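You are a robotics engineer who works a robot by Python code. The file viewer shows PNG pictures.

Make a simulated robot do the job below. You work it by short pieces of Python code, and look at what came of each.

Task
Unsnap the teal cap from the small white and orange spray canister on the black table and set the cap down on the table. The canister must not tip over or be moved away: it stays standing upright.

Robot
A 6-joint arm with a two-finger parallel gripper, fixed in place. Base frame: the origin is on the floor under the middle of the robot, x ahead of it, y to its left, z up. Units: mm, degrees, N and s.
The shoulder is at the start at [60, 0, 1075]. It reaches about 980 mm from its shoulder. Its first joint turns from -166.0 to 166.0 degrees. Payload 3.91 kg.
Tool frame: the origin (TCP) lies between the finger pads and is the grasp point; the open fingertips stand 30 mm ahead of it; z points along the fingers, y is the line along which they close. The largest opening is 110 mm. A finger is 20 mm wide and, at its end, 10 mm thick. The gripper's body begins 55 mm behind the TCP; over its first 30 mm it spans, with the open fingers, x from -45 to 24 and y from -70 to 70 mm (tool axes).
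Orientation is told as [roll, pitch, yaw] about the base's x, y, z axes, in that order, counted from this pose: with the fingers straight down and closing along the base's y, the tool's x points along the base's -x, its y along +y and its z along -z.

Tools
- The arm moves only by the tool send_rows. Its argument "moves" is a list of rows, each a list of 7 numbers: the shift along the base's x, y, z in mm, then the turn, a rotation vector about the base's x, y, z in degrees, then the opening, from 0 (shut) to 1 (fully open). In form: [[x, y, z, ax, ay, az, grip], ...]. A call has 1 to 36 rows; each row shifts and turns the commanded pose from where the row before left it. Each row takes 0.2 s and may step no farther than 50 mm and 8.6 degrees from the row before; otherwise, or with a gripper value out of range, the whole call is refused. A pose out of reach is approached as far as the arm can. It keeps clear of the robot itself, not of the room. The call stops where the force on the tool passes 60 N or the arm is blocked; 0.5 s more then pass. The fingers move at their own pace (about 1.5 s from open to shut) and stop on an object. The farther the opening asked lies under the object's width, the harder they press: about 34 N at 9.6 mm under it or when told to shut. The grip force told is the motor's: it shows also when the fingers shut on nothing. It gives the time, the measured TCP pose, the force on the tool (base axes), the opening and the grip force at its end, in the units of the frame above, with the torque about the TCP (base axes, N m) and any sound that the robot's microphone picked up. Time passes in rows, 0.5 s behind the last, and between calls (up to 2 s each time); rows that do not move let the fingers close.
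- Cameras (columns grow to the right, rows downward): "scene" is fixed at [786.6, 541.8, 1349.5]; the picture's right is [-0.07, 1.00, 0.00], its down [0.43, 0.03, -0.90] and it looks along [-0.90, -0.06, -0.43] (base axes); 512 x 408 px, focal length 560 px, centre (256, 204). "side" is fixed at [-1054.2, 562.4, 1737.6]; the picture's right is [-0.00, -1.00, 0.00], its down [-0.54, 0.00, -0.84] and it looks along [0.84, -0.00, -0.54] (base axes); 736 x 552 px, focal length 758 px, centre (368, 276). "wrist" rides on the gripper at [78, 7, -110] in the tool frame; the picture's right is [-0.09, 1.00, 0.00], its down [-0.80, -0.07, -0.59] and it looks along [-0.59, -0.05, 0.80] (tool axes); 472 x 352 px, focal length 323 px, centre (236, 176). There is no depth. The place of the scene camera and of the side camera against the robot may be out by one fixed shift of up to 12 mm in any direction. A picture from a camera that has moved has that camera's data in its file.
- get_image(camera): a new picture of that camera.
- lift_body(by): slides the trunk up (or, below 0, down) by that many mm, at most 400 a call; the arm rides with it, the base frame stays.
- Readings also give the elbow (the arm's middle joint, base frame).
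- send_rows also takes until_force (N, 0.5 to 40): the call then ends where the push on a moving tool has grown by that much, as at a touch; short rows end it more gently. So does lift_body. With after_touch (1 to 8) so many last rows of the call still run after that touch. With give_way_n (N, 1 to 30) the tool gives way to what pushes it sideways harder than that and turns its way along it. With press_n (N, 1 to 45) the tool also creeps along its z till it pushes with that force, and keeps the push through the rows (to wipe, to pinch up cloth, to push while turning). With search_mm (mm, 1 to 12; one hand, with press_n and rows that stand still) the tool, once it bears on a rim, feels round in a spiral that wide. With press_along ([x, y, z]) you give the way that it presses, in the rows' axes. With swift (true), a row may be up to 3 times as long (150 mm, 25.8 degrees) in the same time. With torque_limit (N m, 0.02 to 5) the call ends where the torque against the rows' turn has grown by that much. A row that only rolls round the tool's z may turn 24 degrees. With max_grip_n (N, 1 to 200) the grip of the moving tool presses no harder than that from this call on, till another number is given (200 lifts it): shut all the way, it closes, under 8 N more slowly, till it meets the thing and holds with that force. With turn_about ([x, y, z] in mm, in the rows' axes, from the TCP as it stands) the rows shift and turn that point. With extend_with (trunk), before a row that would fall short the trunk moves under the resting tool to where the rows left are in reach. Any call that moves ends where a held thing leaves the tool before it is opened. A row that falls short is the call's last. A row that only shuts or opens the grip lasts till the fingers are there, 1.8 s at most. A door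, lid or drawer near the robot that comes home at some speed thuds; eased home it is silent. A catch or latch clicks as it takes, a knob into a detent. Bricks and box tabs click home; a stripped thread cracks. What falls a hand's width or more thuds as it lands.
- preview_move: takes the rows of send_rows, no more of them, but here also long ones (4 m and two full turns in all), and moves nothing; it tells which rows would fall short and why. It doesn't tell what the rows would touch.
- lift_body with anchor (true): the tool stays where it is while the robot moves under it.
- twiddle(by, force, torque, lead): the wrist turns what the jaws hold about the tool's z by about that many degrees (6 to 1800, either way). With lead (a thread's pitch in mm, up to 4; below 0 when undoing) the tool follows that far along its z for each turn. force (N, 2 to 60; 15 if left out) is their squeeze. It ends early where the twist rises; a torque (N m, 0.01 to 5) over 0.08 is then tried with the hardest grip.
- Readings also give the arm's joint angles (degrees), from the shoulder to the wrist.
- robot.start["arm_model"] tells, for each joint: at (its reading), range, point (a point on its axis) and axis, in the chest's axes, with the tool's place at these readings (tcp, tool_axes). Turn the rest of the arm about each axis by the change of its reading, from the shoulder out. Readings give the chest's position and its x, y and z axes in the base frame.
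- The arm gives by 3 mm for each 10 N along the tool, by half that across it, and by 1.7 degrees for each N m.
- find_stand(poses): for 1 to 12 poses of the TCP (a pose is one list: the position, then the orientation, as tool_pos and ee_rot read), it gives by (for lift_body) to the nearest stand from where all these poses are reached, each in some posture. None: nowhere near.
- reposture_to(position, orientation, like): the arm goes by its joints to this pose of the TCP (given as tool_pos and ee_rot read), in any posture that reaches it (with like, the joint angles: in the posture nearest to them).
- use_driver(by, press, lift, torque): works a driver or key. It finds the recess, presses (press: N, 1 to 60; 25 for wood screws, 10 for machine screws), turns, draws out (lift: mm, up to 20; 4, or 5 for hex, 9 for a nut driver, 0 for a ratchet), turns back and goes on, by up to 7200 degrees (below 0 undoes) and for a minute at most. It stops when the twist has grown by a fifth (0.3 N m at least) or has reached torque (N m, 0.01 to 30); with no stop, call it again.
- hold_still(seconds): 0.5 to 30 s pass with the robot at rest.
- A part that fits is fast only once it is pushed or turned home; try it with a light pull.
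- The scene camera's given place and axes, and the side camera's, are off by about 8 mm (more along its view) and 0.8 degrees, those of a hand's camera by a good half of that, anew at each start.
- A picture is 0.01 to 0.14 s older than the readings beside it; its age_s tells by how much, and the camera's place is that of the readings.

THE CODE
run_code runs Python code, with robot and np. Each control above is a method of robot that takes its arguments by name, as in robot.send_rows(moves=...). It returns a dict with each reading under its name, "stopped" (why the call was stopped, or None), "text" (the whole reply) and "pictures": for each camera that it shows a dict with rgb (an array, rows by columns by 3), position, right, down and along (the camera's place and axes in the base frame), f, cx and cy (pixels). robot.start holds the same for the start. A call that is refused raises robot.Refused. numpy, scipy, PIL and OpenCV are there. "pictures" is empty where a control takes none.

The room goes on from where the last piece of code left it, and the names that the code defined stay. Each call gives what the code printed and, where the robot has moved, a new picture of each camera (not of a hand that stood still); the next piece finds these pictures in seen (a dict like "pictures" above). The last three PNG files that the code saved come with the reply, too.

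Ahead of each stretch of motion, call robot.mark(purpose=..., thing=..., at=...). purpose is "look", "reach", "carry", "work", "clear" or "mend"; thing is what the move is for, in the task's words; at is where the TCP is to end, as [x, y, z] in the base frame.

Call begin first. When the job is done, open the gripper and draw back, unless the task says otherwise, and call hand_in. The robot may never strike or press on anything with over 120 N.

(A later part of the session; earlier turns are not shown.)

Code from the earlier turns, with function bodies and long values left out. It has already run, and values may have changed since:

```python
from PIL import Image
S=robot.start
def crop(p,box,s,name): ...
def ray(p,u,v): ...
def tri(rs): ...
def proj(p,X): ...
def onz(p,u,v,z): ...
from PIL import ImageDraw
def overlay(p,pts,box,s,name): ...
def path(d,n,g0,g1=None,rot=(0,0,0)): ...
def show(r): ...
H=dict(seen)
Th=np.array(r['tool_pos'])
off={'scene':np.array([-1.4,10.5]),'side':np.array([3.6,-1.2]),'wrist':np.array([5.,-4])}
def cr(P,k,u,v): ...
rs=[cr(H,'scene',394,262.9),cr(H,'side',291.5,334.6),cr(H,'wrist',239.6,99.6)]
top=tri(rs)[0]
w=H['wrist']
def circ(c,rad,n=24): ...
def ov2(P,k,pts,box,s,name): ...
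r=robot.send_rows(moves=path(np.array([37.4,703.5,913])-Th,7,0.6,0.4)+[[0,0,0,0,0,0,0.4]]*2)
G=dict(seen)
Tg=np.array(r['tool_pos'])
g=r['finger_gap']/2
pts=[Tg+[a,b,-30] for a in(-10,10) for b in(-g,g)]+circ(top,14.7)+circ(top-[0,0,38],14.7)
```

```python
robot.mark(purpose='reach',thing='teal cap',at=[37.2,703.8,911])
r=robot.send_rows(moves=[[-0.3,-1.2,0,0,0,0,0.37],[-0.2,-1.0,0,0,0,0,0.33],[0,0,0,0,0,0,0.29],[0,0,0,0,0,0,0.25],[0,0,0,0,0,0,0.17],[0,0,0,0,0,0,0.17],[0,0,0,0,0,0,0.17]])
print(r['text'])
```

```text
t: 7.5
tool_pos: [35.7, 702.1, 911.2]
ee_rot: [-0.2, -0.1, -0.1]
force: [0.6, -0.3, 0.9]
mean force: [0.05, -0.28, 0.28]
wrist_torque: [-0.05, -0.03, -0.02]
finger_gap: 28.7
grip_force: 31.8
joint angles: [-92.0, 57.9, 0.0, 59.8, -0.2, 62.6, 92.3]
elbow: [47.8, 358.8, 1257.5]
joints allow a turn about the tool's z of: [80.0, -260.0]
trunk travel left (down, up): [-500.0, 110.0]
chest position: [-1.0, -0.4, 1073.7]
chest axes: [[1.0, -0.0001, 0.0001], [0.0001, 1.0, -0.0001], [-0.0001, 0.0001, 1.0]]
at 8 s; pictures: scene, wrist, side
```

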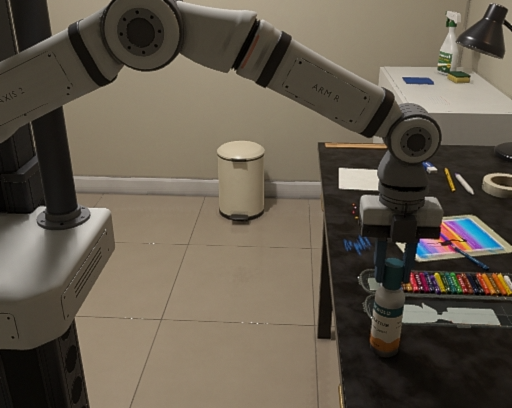

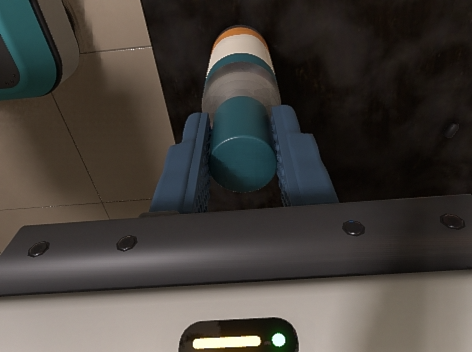

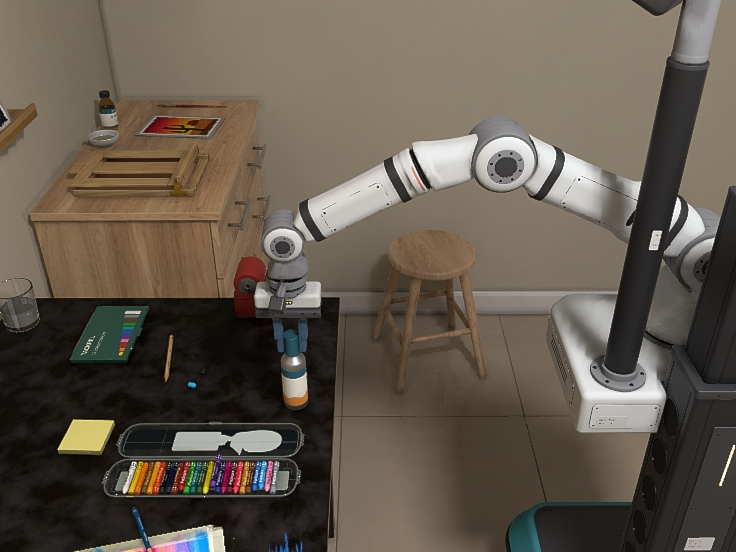

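```python
G0=dict(seen)
robot.mark(purpose='work',thing='teal cap',at=[36,702.5,917])
r=robot.send_rows(moves=[[0,0,1,0,0,0,0.17]]*6+[[0,0,0,0,0,0,0.17]]*5)
print(r['text'])
def side_by(Ps,k,box,s,name):
    ims=[Image.fromarray(P[k]['rgb']).crop(box) for P in Ps]
    ims=[i.resize((i.width*s,i.height*s),Image.BICUBIC) for i in ims]
    o=Image.new('RGB',(sum(i.width for i in ims),ims[0].height))
    for j,i in enumerate(ims):o.paste(i,(j*i.width,0))
    o.save(name)
P=r['pictures']
side_by([G0,P],'scene',(360,245,420,370),8,'a.png');side_by([G0,P],'side',(265,315,325,420),9,'b.png');side_by([G0,P],'wrist',(180,10,310,210),4,'c.png')
```

```text
t: 9.8
tool_pos: [36.5, 703.4, 917.1]
ee_rot: [-0.2, -0.1, -0.2]
force: [0.4, 0.8, -2.0]
mean force: [0.1, 0.01, -1.69]
wrist_torque: [0.03, 0.0, -0.03]
finger_gap: 28.7
grip_force: 32.1
joint angles: [-92.0, 57.4, 0.0, 59.7, -0.1, 63.1, 92.2]
elbow: [48.0, 355.9, 1260.0]
joints allow a turn about the tool's z of: [80.0, -260.0]
trunk travel left (down, up): [-500.0, 110.0]
chest position: [-1.0, -0.2, 1073.6]
chest axes: [[1.0, -0.0001, 0.0001], [0.0001, 1.0, -0.0003], [-0.0001, 0.0003, 1.0]]
Traceback (most recent call last):
  File "code10", line 13, in <module>
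    side_by([G0,P],'scene',(360,245,420,370),8,'a.png');side_by([G0,P],'side',(265,315,325,420),9,'b.png');side_by([G0,P],'wrist',(180,10,310,210),4,'c.png')
    ~~~~~~~^^^^^^^^^^^^^^^^^^^^^^^^^^^^^^^^^^^^^^^^^^^^
  File "code10", line 7, in side_by
    ims=[Image.fromarray(P[k]['rgb']).crop(box) for P in Ps]
                         ~^^^
KeyError: 'scene'
at 10 s; pictures: scene, wrist, side
```

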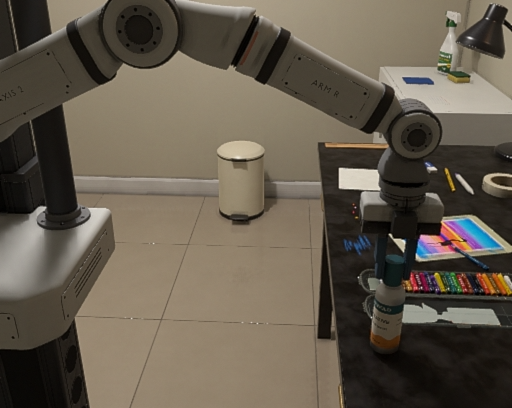

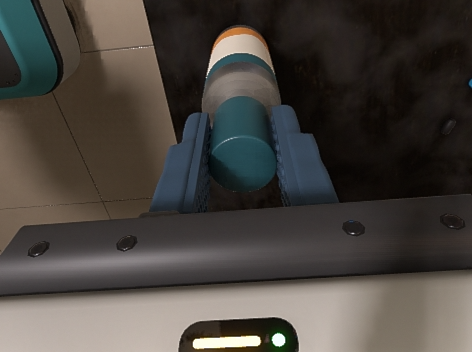

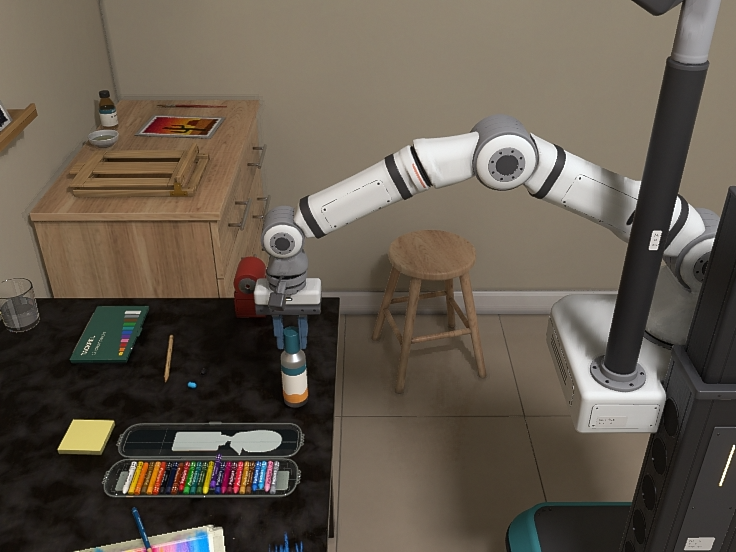

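```python
P=dict(seen)
side_by([G0,P],'scene',(360,245,420,370),8,'a.png');side_by([G0,P],'side',(265,315,325,420),9,'b.png');side_by([G0,P],'wrist',(180,10,310,210),4,'c.png')
```

```text
at 10 s; pictures: a.png, b.png, c.png
```

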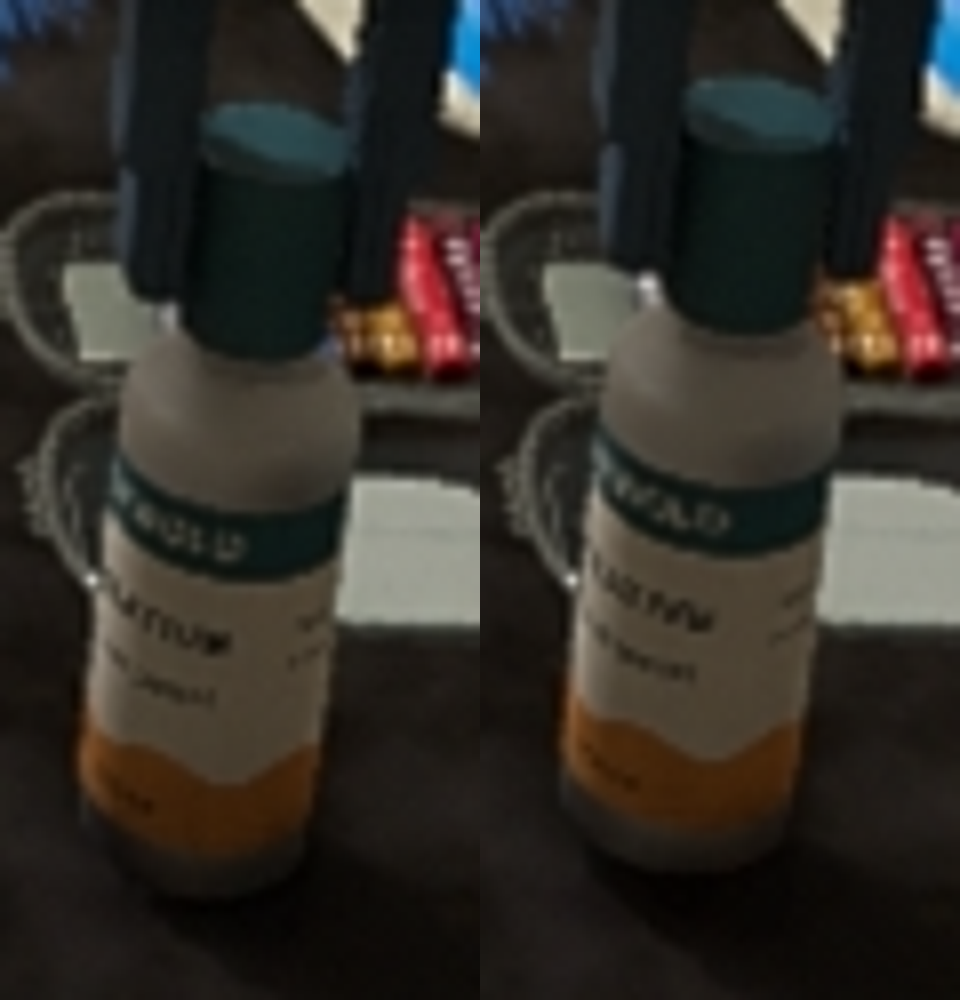

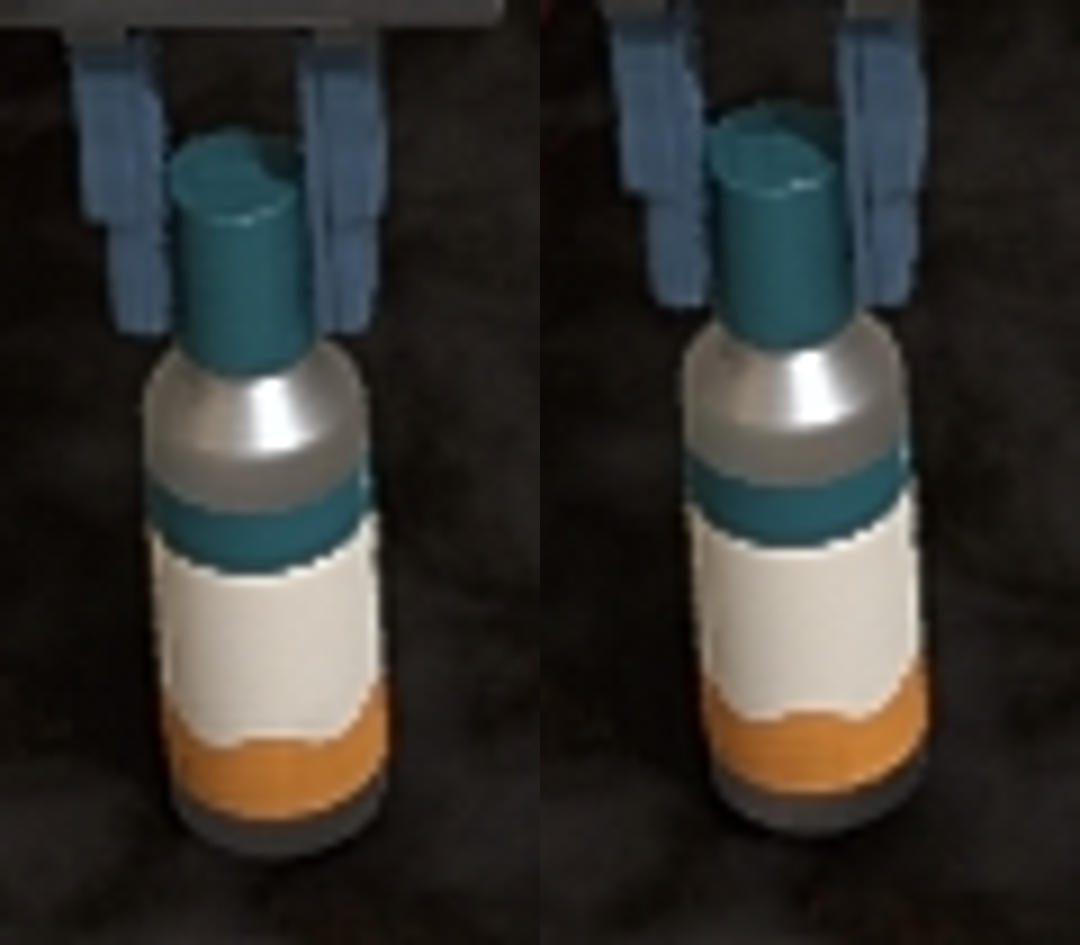

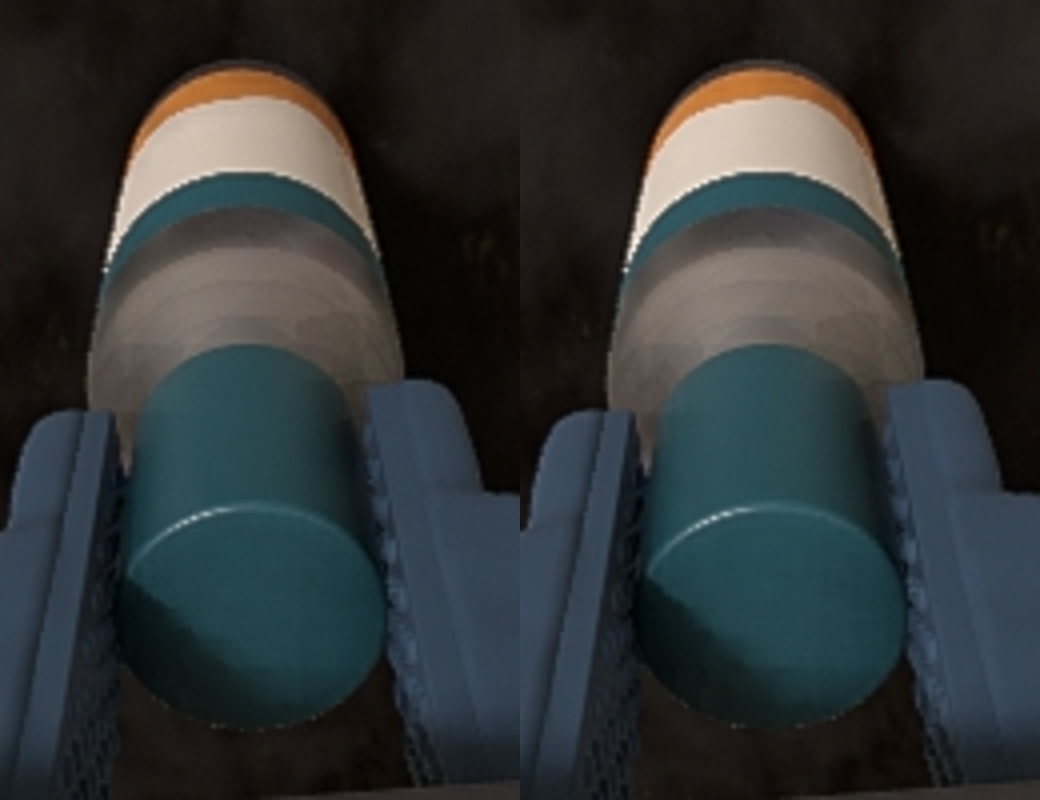

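```python
robot.mark(purpose='work',thing='teal cap',at=[36.5,701,910])
r=robot.send_rows(moves=[[0,0,-2.5,0,0,0,0.15],[0,0,-2.5,0,0,0,0.15],[0,0,-1.5,0,0,0,0.15],[0,0,-1,0,0,0,0.15]]+[[0,0,0,0,0,0,0.15]]*2)
print(r['text'])
if -1<r['force'][2]<12:
    r=robot.send_rows(moves=[[0,0,0,0.6,0,0,0.15]]*5+[[0,0,0,0,0,0,0.15]]*2,turn_about=[0,-15,-36])
    print(r['text'])
```

```text
t: 11.1
tool_pos: [35.3, 703.2, 912.1]
ee_rot: [-0.2, -0.1, -0.1]
force: [-0.6, 0.1, -0.4]
mean force: [0.16, -0.06, -0.2]
wrist_torque: [-0.03, -0.02, 0.0]
finger_gap: 28.7
grip_force: 32.9
joint angles: [-92.0, 57.9, 0.0, 59.8, -0.1, 62.5, 92.2]
elbow: [46.1, 360.4, 1256.6]
joints allow a turn about the tool's z of: [80.0, -260.0]
trunk travel left (down, up): [-500.0, 110.0]
chest position: [-1.0, -0.4, 1073.7]
chest axes: [[1.0, 0.0, 0.0001], [0.0, 1.0, -0.0001], [-0.0001, 0.0001, 1.0]]
t: 12.6
tool_pos: [37.0, 700.2, 913.4]
ee_rot: [2.5, 0.2, -0.3]
force: [0.6, -1.3, 1.7]
mean force: [0.13, -1.41, 1.6]
wrist_torque: [-0.24, 0.01, 0.02]
finger_gap: 28.7
grip_force: 31.9
joint angles: [-91.9, 55.7, 0.0, 64.1, 0.1, 57.5, 92.0]
elbow: [47.4, 351.6, 1270.2]
joints allow a turn about the tool's z of: [80.0, -260.0]
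trunk travel left (down, up): [-500.0, 110.0]
chest position: [-1.0, -0.5, 1073.6]
chest axes: [[1.0, 0.0, 0.0001], [0.0, 1.0, 0.0], [-0.0001, 0.0, 1.0]]
at 13 s; pictures: scene, wrist, side
```

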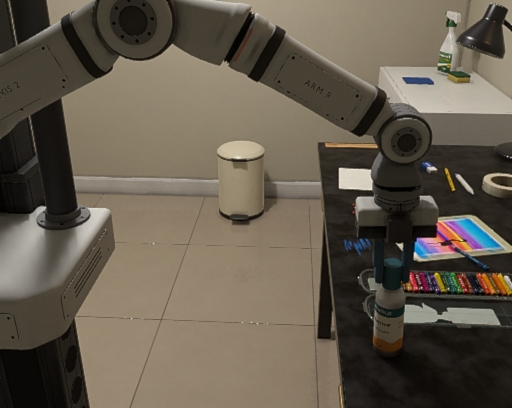

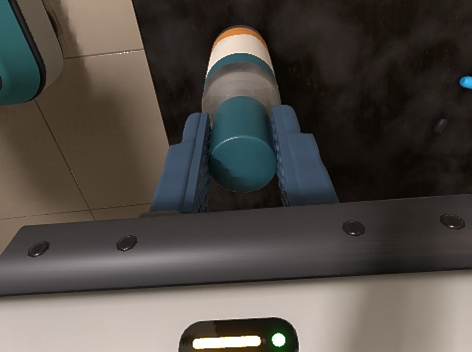

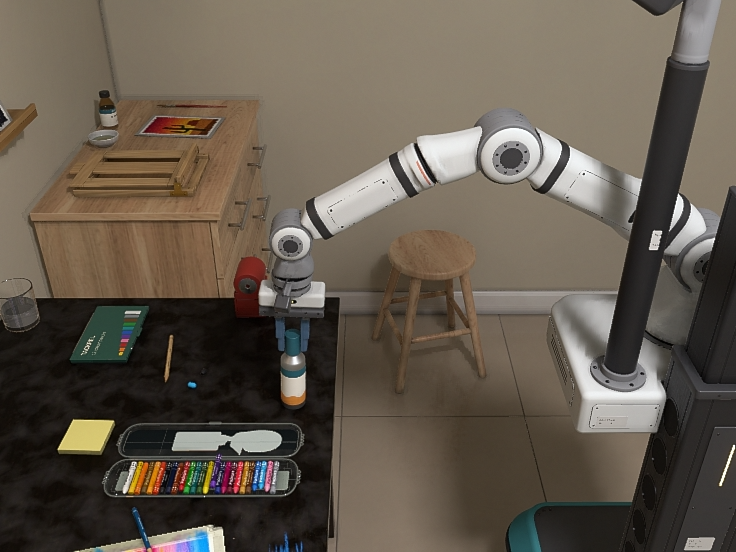

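```python
robot.mark(purpose='work',thing='teal cap',at=[36.5,704.5,910])
r=robot.send_rows(moves=[[0,0,0,0,0,0,0.15]]*2+[[0,0,0,-0.6,0,0,0.15]]*10+[[0,0,0,0,0,0,0.15]]*2,turn_about=[0,1.7,-36],press_n=9)
print(r['text'])
```

```text
t: 15.6
tool_pos: [36.7, 707.6, 911.3]
ee_rot: [-1.5, -0.2, -0.1]
force: [-0.8, 2.4, 7.3]
mean force: [-0.18, 3.07, 6.74]
wrist_torque: [0.59, -0.01, 0.02]
finger_gap: 28.7
grip_force: 32.1
joint angles: [-91.9, 59.5, 0.0, 56.5, -0.1, 65.5, 92.1]
elbow: [47.2, 364.3, 1246.1]
joints allow a turn about the tool's z of: [80.0, -260.0]
trunk travel left (down, up): [-500.0, 110.0]
chest position: [-1.0, -0.7, 1073.7]
chest axes: [[1.0, 0.0, 0.0001], [0.0, 1.0, 0.0002], [-0.0001, -0.0002, 1.0]]
at 16 s; pictures: scene, wrist, side
```

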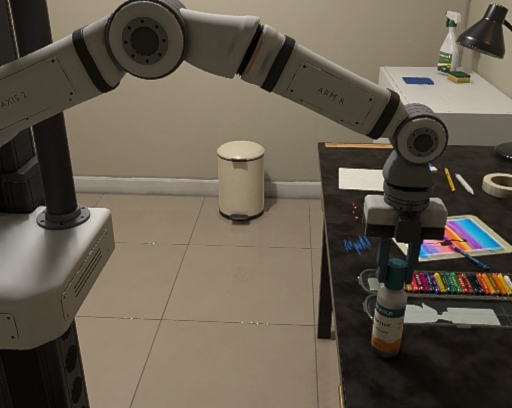

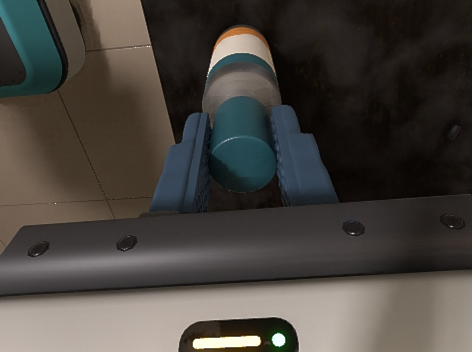

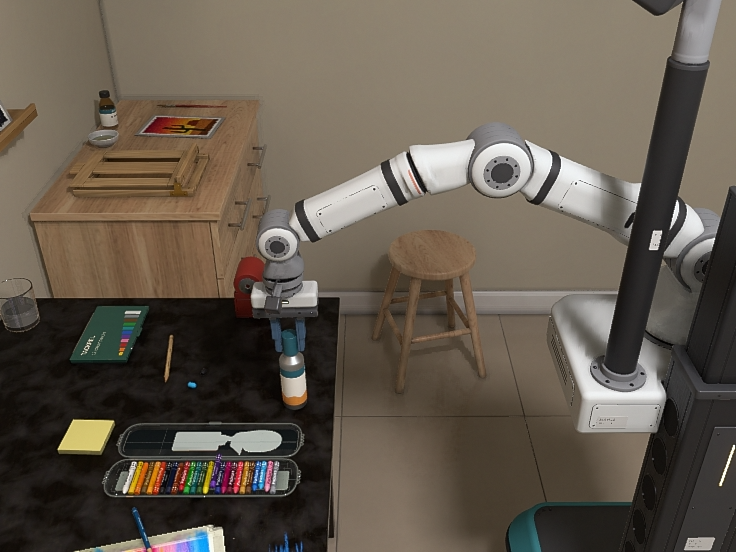

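```python
P2=dict(seen)
side_by([G0,P2],'scene',(360,245,420,370),8,'a.png');side_by([G0,P2],'side',(265,315,325,420),9,'b.png');side_by([G0,P2],'wrist',(180,10,310,210),4,'c.png')
print(r.keys())
```

```text
dict_keys(['stopped', 'text', 't', 'tool_pos', 'ee_rot', 'force', 'mean force', 'wrist_torque', 'finger_gap', 'grip_force', 'joint angles', 'elbow', "joints allow a turn about the tool's z of", 'trunk travel left (down, up)', 'chest position', 'chest axes', 'pictures'])
at 16 s; pictures: a.png, b.png, c.png
```

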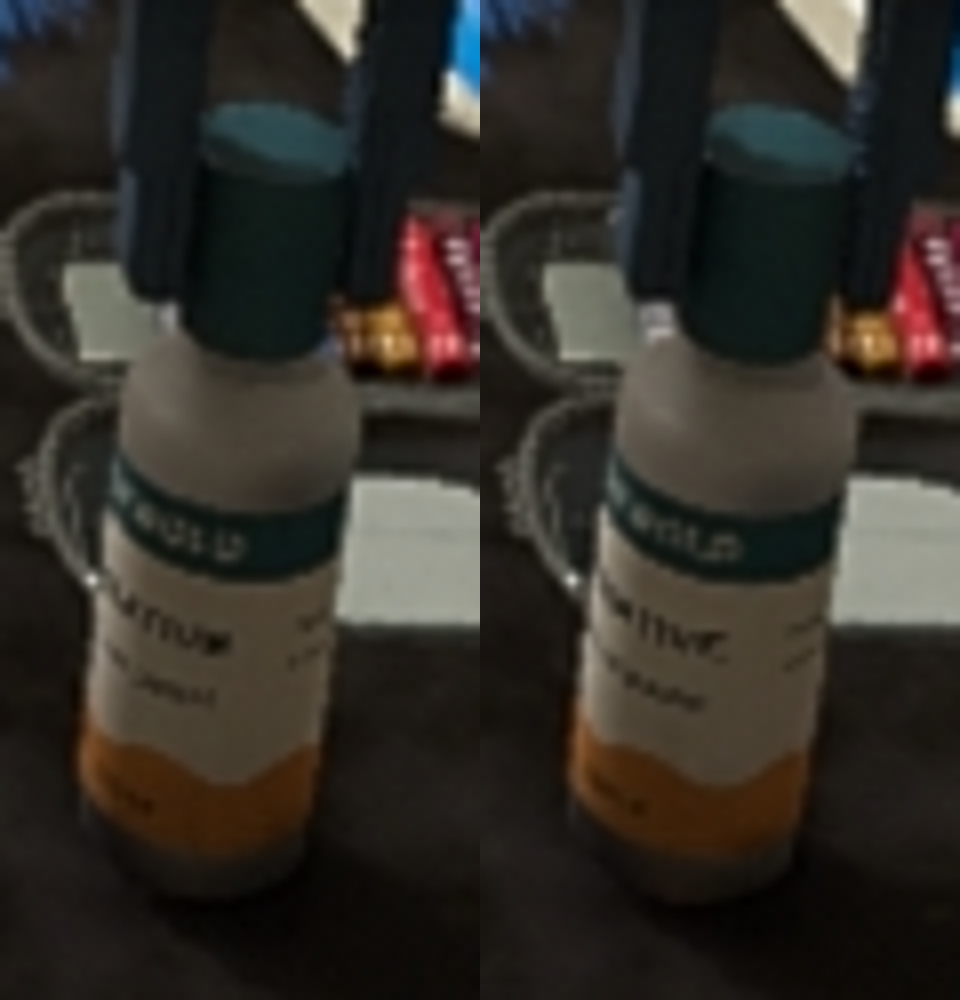

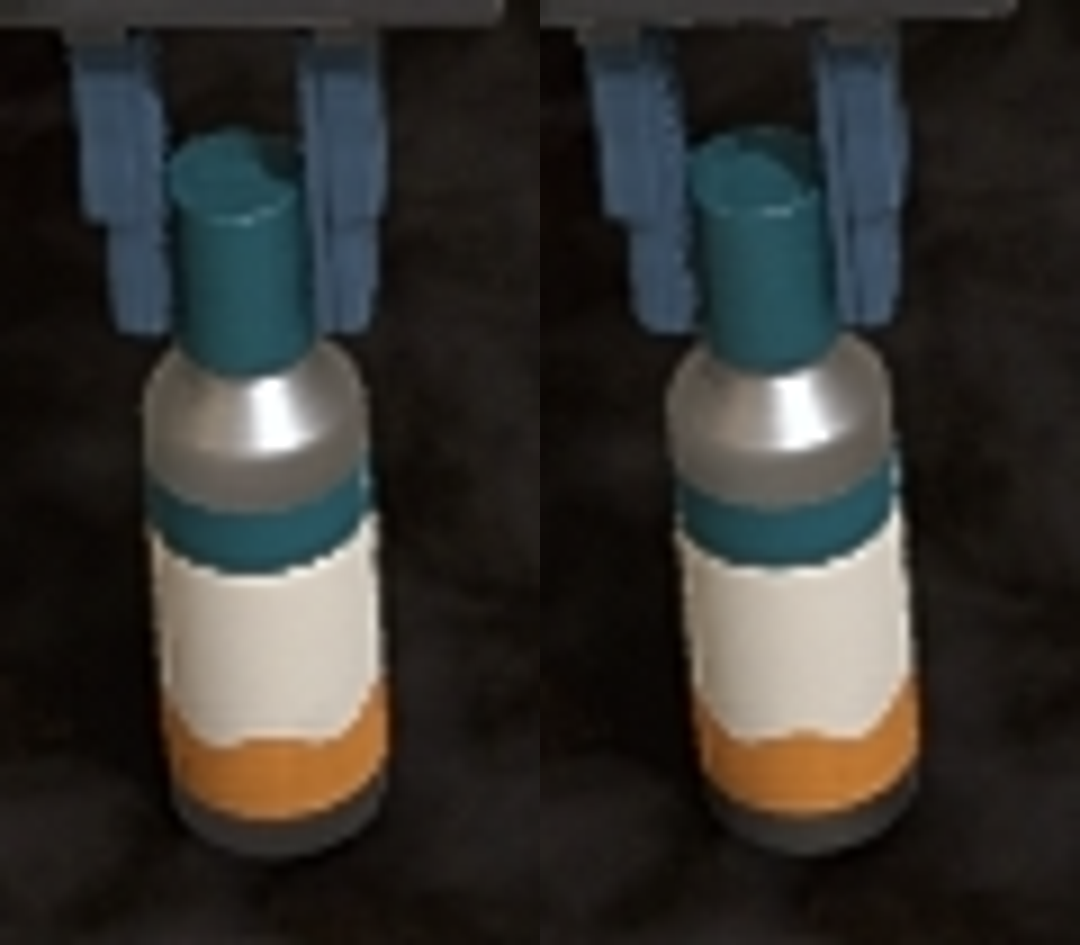

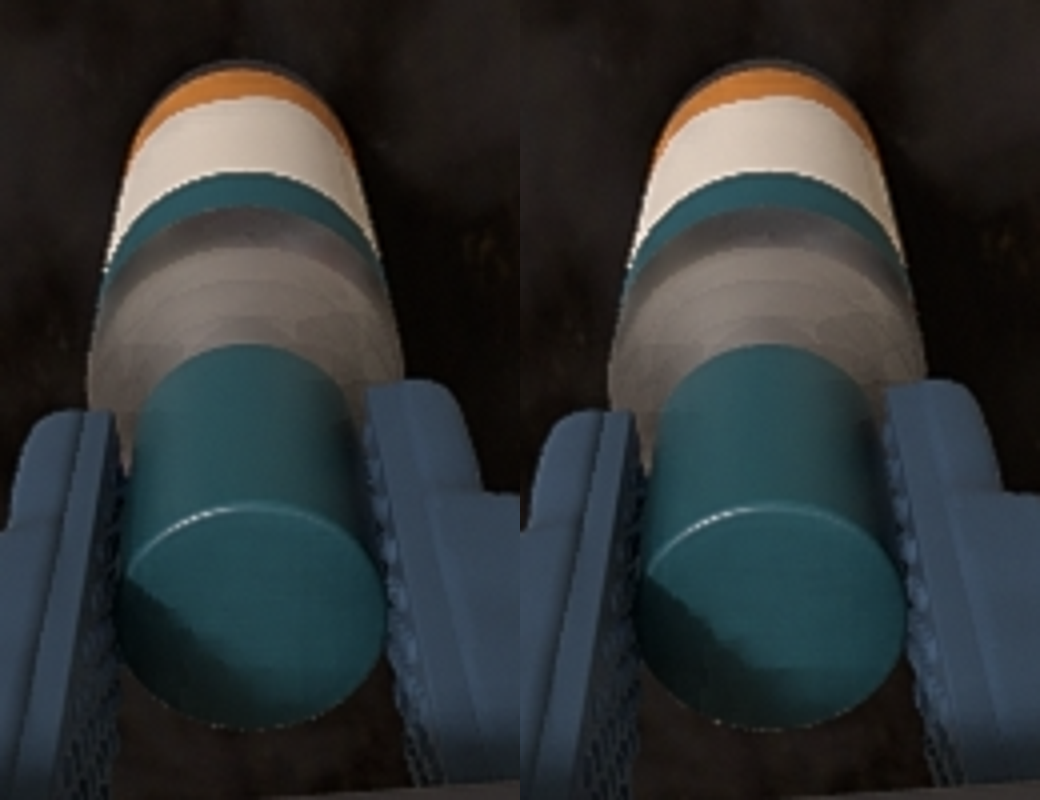

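```python
robot.mark(purpose='reach',thing='teal cap',at=[36.5,705,902])
r=robot.send_rows(moves=[[0,-0.5,0,0,0,0,0.31],[0,-0.5,-1,0,0,0,0.31],[0,0,-1,0,0,0,0.31],[0,0,0,0,0,0,0.31],[0,0,0,0,0,0,0.31]])
print(r['text'])
```

```text
t: 17.9
tool_pos: [36.2, 704.1, 907.0]
ee_rot: [-3.1, 0.2, -0.1]
force: [1.0, -0.1, 0.1]
mean force: [0.12, -0.13, 0.32]
wrist_torque: [0.02, -0.01, 0.0]
finger_gap: 33.9
grip_force: 0.0
joint angles: [-91.8, 60.4, 0.0, 55.7, 0.3, 67.0, 91.7]
elbow: [46.9, 365.9, 1241.7]
joints allow a turn about the tool's z of: [80.0, -260.0]
trunk travel left (down, up): [-500.0, 110.0]
chest position: [-1.0, -0.4, 1073.6]
chest axes: [[1.0, 0.0, 0.0001], [0.0, 1.0, -0.0001], [-0.0001, 0.0001, 1.0]]
at 18 s; pictures: scene, wrist, side
```

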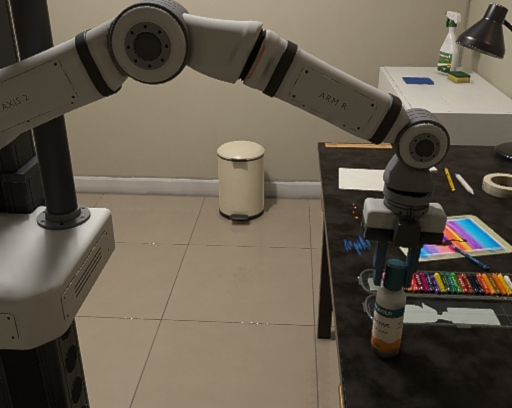

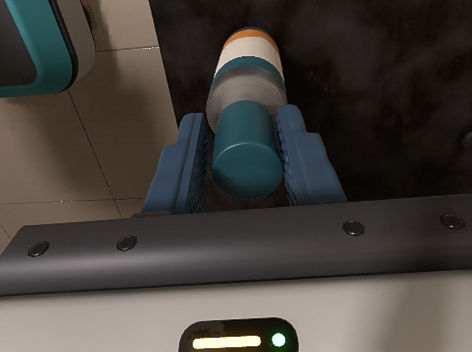

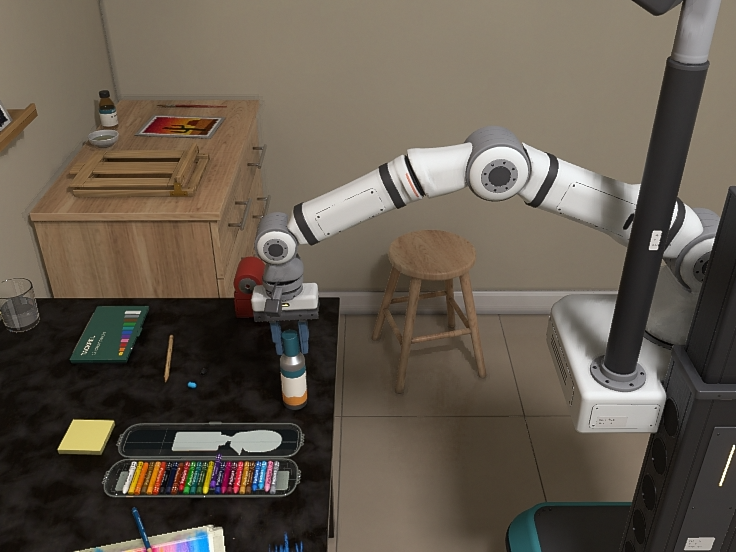

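```python
P3=dict(seen)
side_by([G,P3],'scene',(360,245,420,370),8,'a.png');side_by([G,P3],'side',(265,315,325,420),9,'b.png');side_by([G,P3],'wrist',(170,10,320,210),4,'c.png')
# kink of the shoulder, on the -x side
print(tri([cr(H,'side',255+340/9,315+455/9),cr(H,'wrist',180+410/7,258/7)]))
print(tri([cr(H,'side',255+335/9,315+375/9),cr(H,'wrist',180+410/7,378/7)]))
print(tri([cr(H,'side',255+342/9,315+512/9),cr(H,'wrist',180+410/7,215/7)]))
```

```text
(array([ 16.25570429, 703.39423281, 860.23776186]), [np.float64(0.9746794344808963), np.float64(0.9746794344808963)])
(array([ 22.66616356, 703.48863432, 875.74976659]), [np.float64(0.37416573867739417), np.float64(0.37416573867739417)])
(array([ 15.64595831, 703.5277039 , 845.98255126]), [np.float64(0.7615773105863908), np.float64(0.7615773105863908)])
at 18 s; pictures: a.png, b.png, c.png
```

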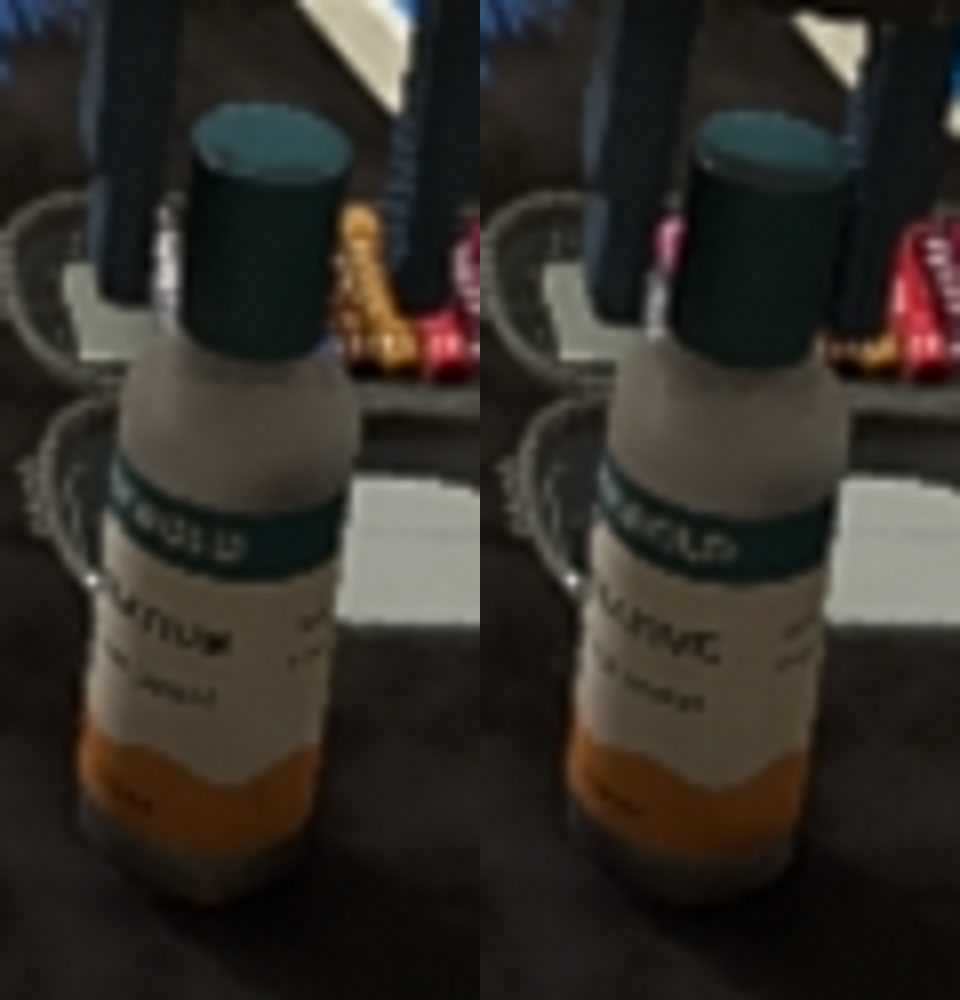

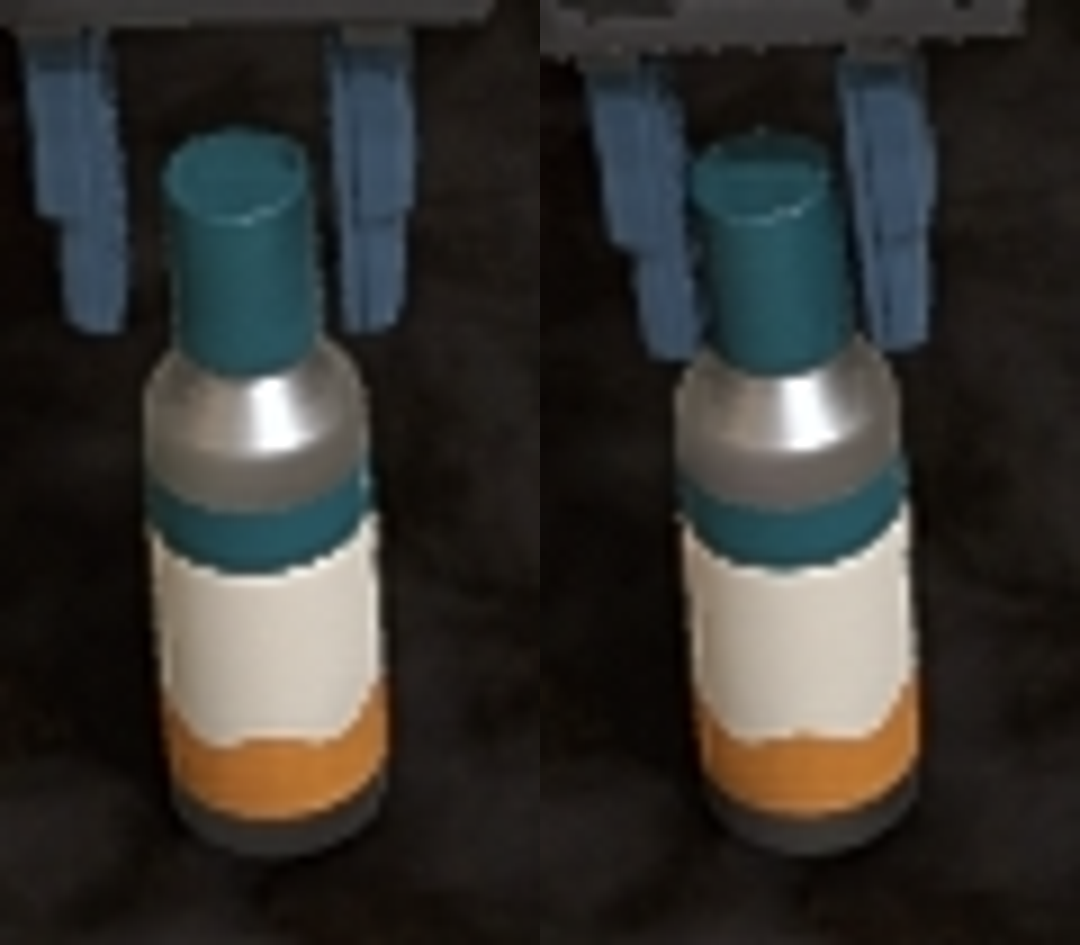

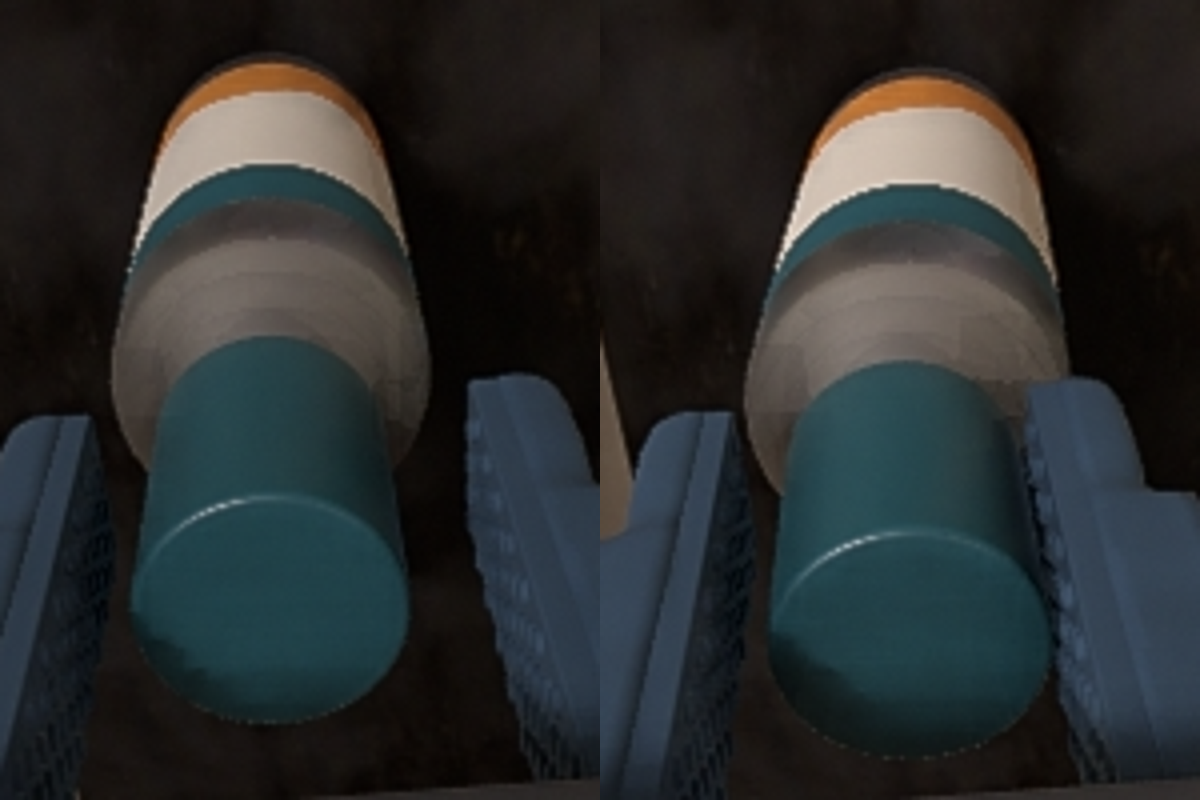

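```python
def avg(cam,n=6):
    ps=[robot.get_image(camera=cam)['pictures'][cam] for _ in range(n)]
    p=dict(ps[0]);p['rgb']=np.clip(np.mean([q['rgb'] for q in ps],0),0,255).astype(np.uint8);return p
A={k:avg(k,3) for k in('scene','side','wrist')}
def gam(P,gm=0.6): return {k:{**p,'rgb':(255*(p['rgb']/255.)**gm).astype(np.uint8)} for k,p in P.items()}
side_by([gam(S['pictures']),gam(P2),gam(A)],'scene',(372,252,412,312),13,'a.png');side_by([gam(S['pictures']),gam(P2),gam(A)],'side',(274,324,312,380),14,'b.png');side_by([gam(P2),gam(A)],'wrist',(190,50,300,205),6,'c.png')
```

```text
at 18 s; pictures: a.png, b.png, c.png
```

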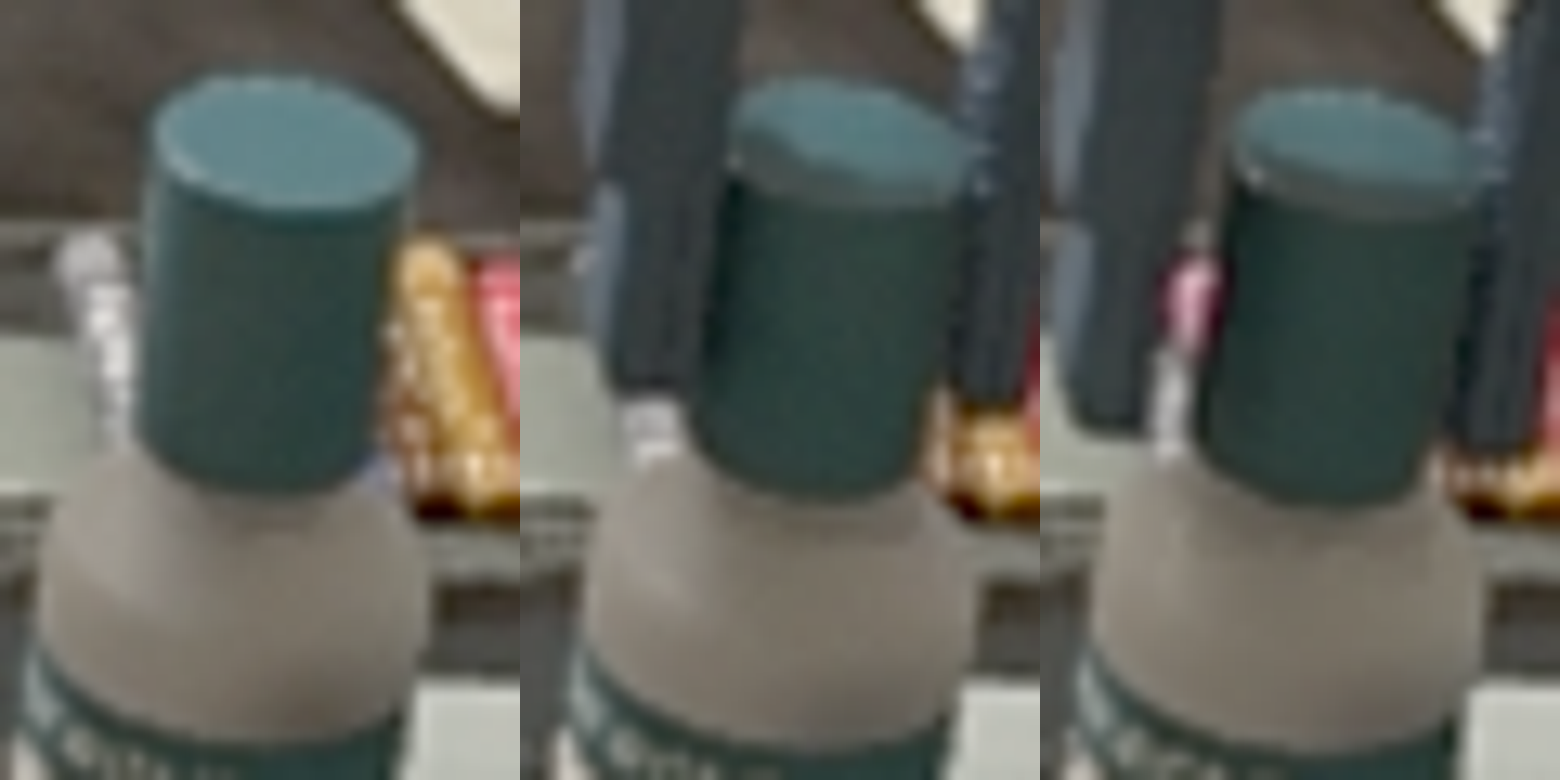

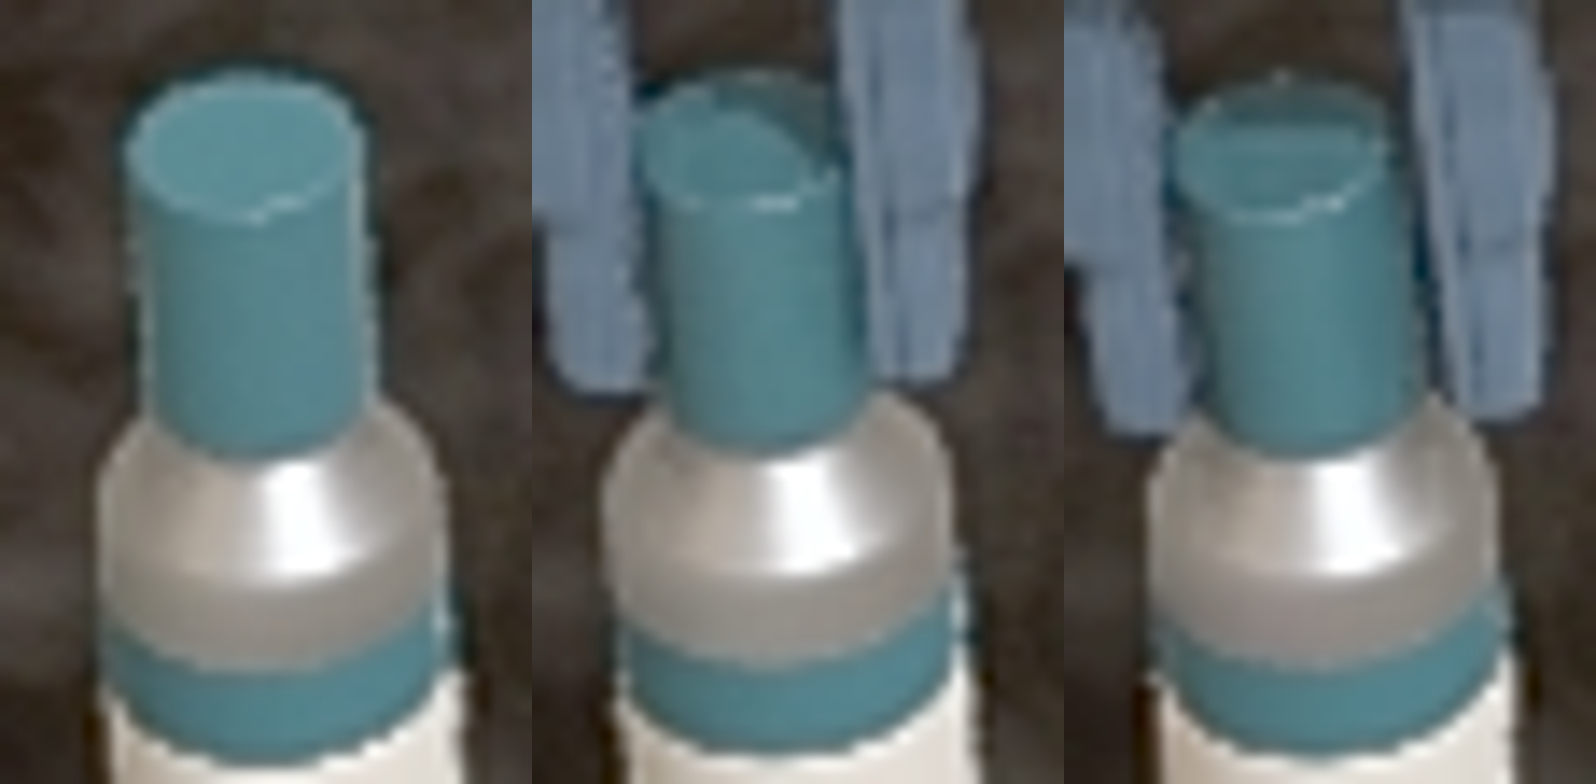

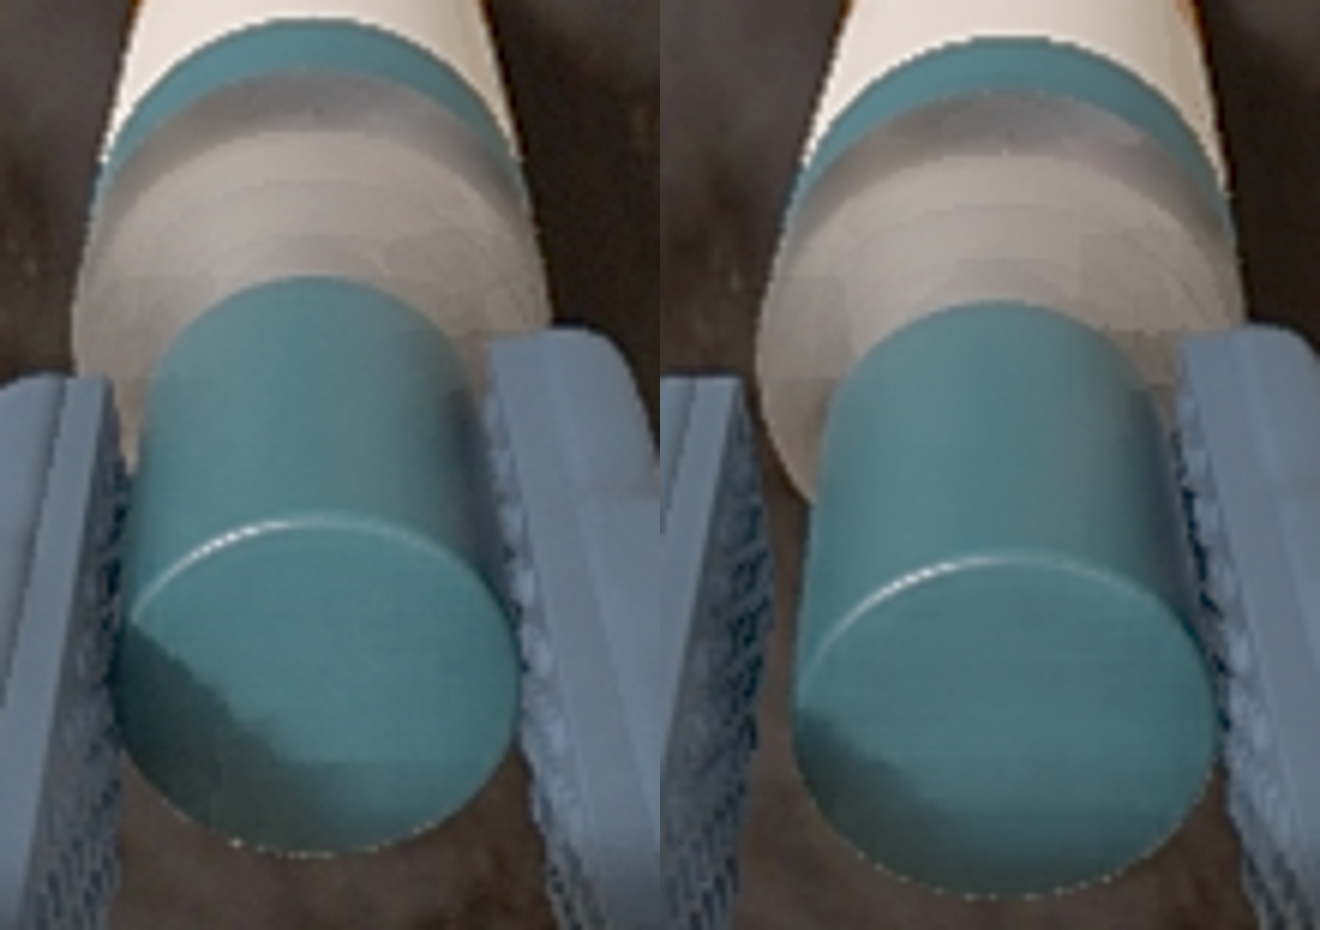

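```python
robot.mark(purpose='reach',thing='teal cap',at=[36.7,705.3,910])
r=robot.send_rows(moves=[[0.3,0.7,1.7,0,0,0,0.31],[0.2,0.6,1.8,0,0,0,0.29],[0,0,0,0,0,0,0.25],[0,0,0,0,0,0,0.2],[0,0,0,0,0,0,0.2]])
print(r['text'])
robot.mark(purpose='work',thing='teal cap',at=[36.7,705.3,917])
r=robot.send_rows(moves=[[0,0,1.0,0,0,0,0.2],[0,0,1.5,0,0,0,0.2],[0,0,1.5,0,0,0,0.2],[0,0,1.5,0,0,0,0.2],[0,0,1.5,0,0,0,0.2]]+[[0,0,0,0,0,0,0.2]]*3)
print(r['text'])
B={k:robot.get_image(camera=k)['pictures'][k] for k in('scene','side','wrist')}
side_by([A,B],'scene',(360,245,420,370),8,'a.png');side_by([A,B],'side',(265,315,325,420),9,'b.png');side_by([A,B],'wrist',(170,10,320,210),4,'c.png')
```

```text
t: 19.6
tool_pos: [39.2, 706.3, 908.7]
ee_rot: [-3.1, 0.2, -0.1]
force: [-0.2, 0.1, 1.1]
mean force: [-0.15, -0.66, 0.52]
wrist_torque: [0.0, 0.04, 0.02]
finger_gap: 29.3
grip_force: 20.8
joint angles: [-91.6, 60.8, 0.0, 54.5, 0.3, 67.9, 91.6]
elbow: [49.8, 368.0, 1234.8]
joints allow a turn about the tool's z of: [80.0, -260.0]
trunk travel left (down, up): [-500.0, 110.0]
chest position: [-1.0, -0.4, 1073.7]
chest axes: [[1.0, 0.0, 0.0001], [0.0, 1.0, 0.0], [-0.0001, 0.0, 1.0]]
t: 21.3
tool_pos: [37.4, 705.3, 915.7]
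ee_rot: [-3.1, 0.2, -0.1]
force: [0.2, 0.0, -1.4]
mean force: [0.0, -0.28, -2.02]
wrist_torque: [0.01, 0.0, 0.0]
finger_gap: 29.3
grip_force: 20.4
joint angles: [-91.7, 60.1, 0.0, 54.7, 0.3, 68.3, 91.7]
elbow: [45.8, 365.4, 1240.1]
joints allow a turn about the tool's z of: [80.0, -260.0]
trunk travel left (down, up): [-500.0, 110.0]
chest position: [-1.0, -0.2, 1073.6]
chest axes: [[1.0, 0.0, 0.0001], [0.0, 1.0, -0.0003], [-0.0001, 0.0003, 1.0]]
at 21 s; pictures: scene, wrist, side, a.png, b.png, c.png
```

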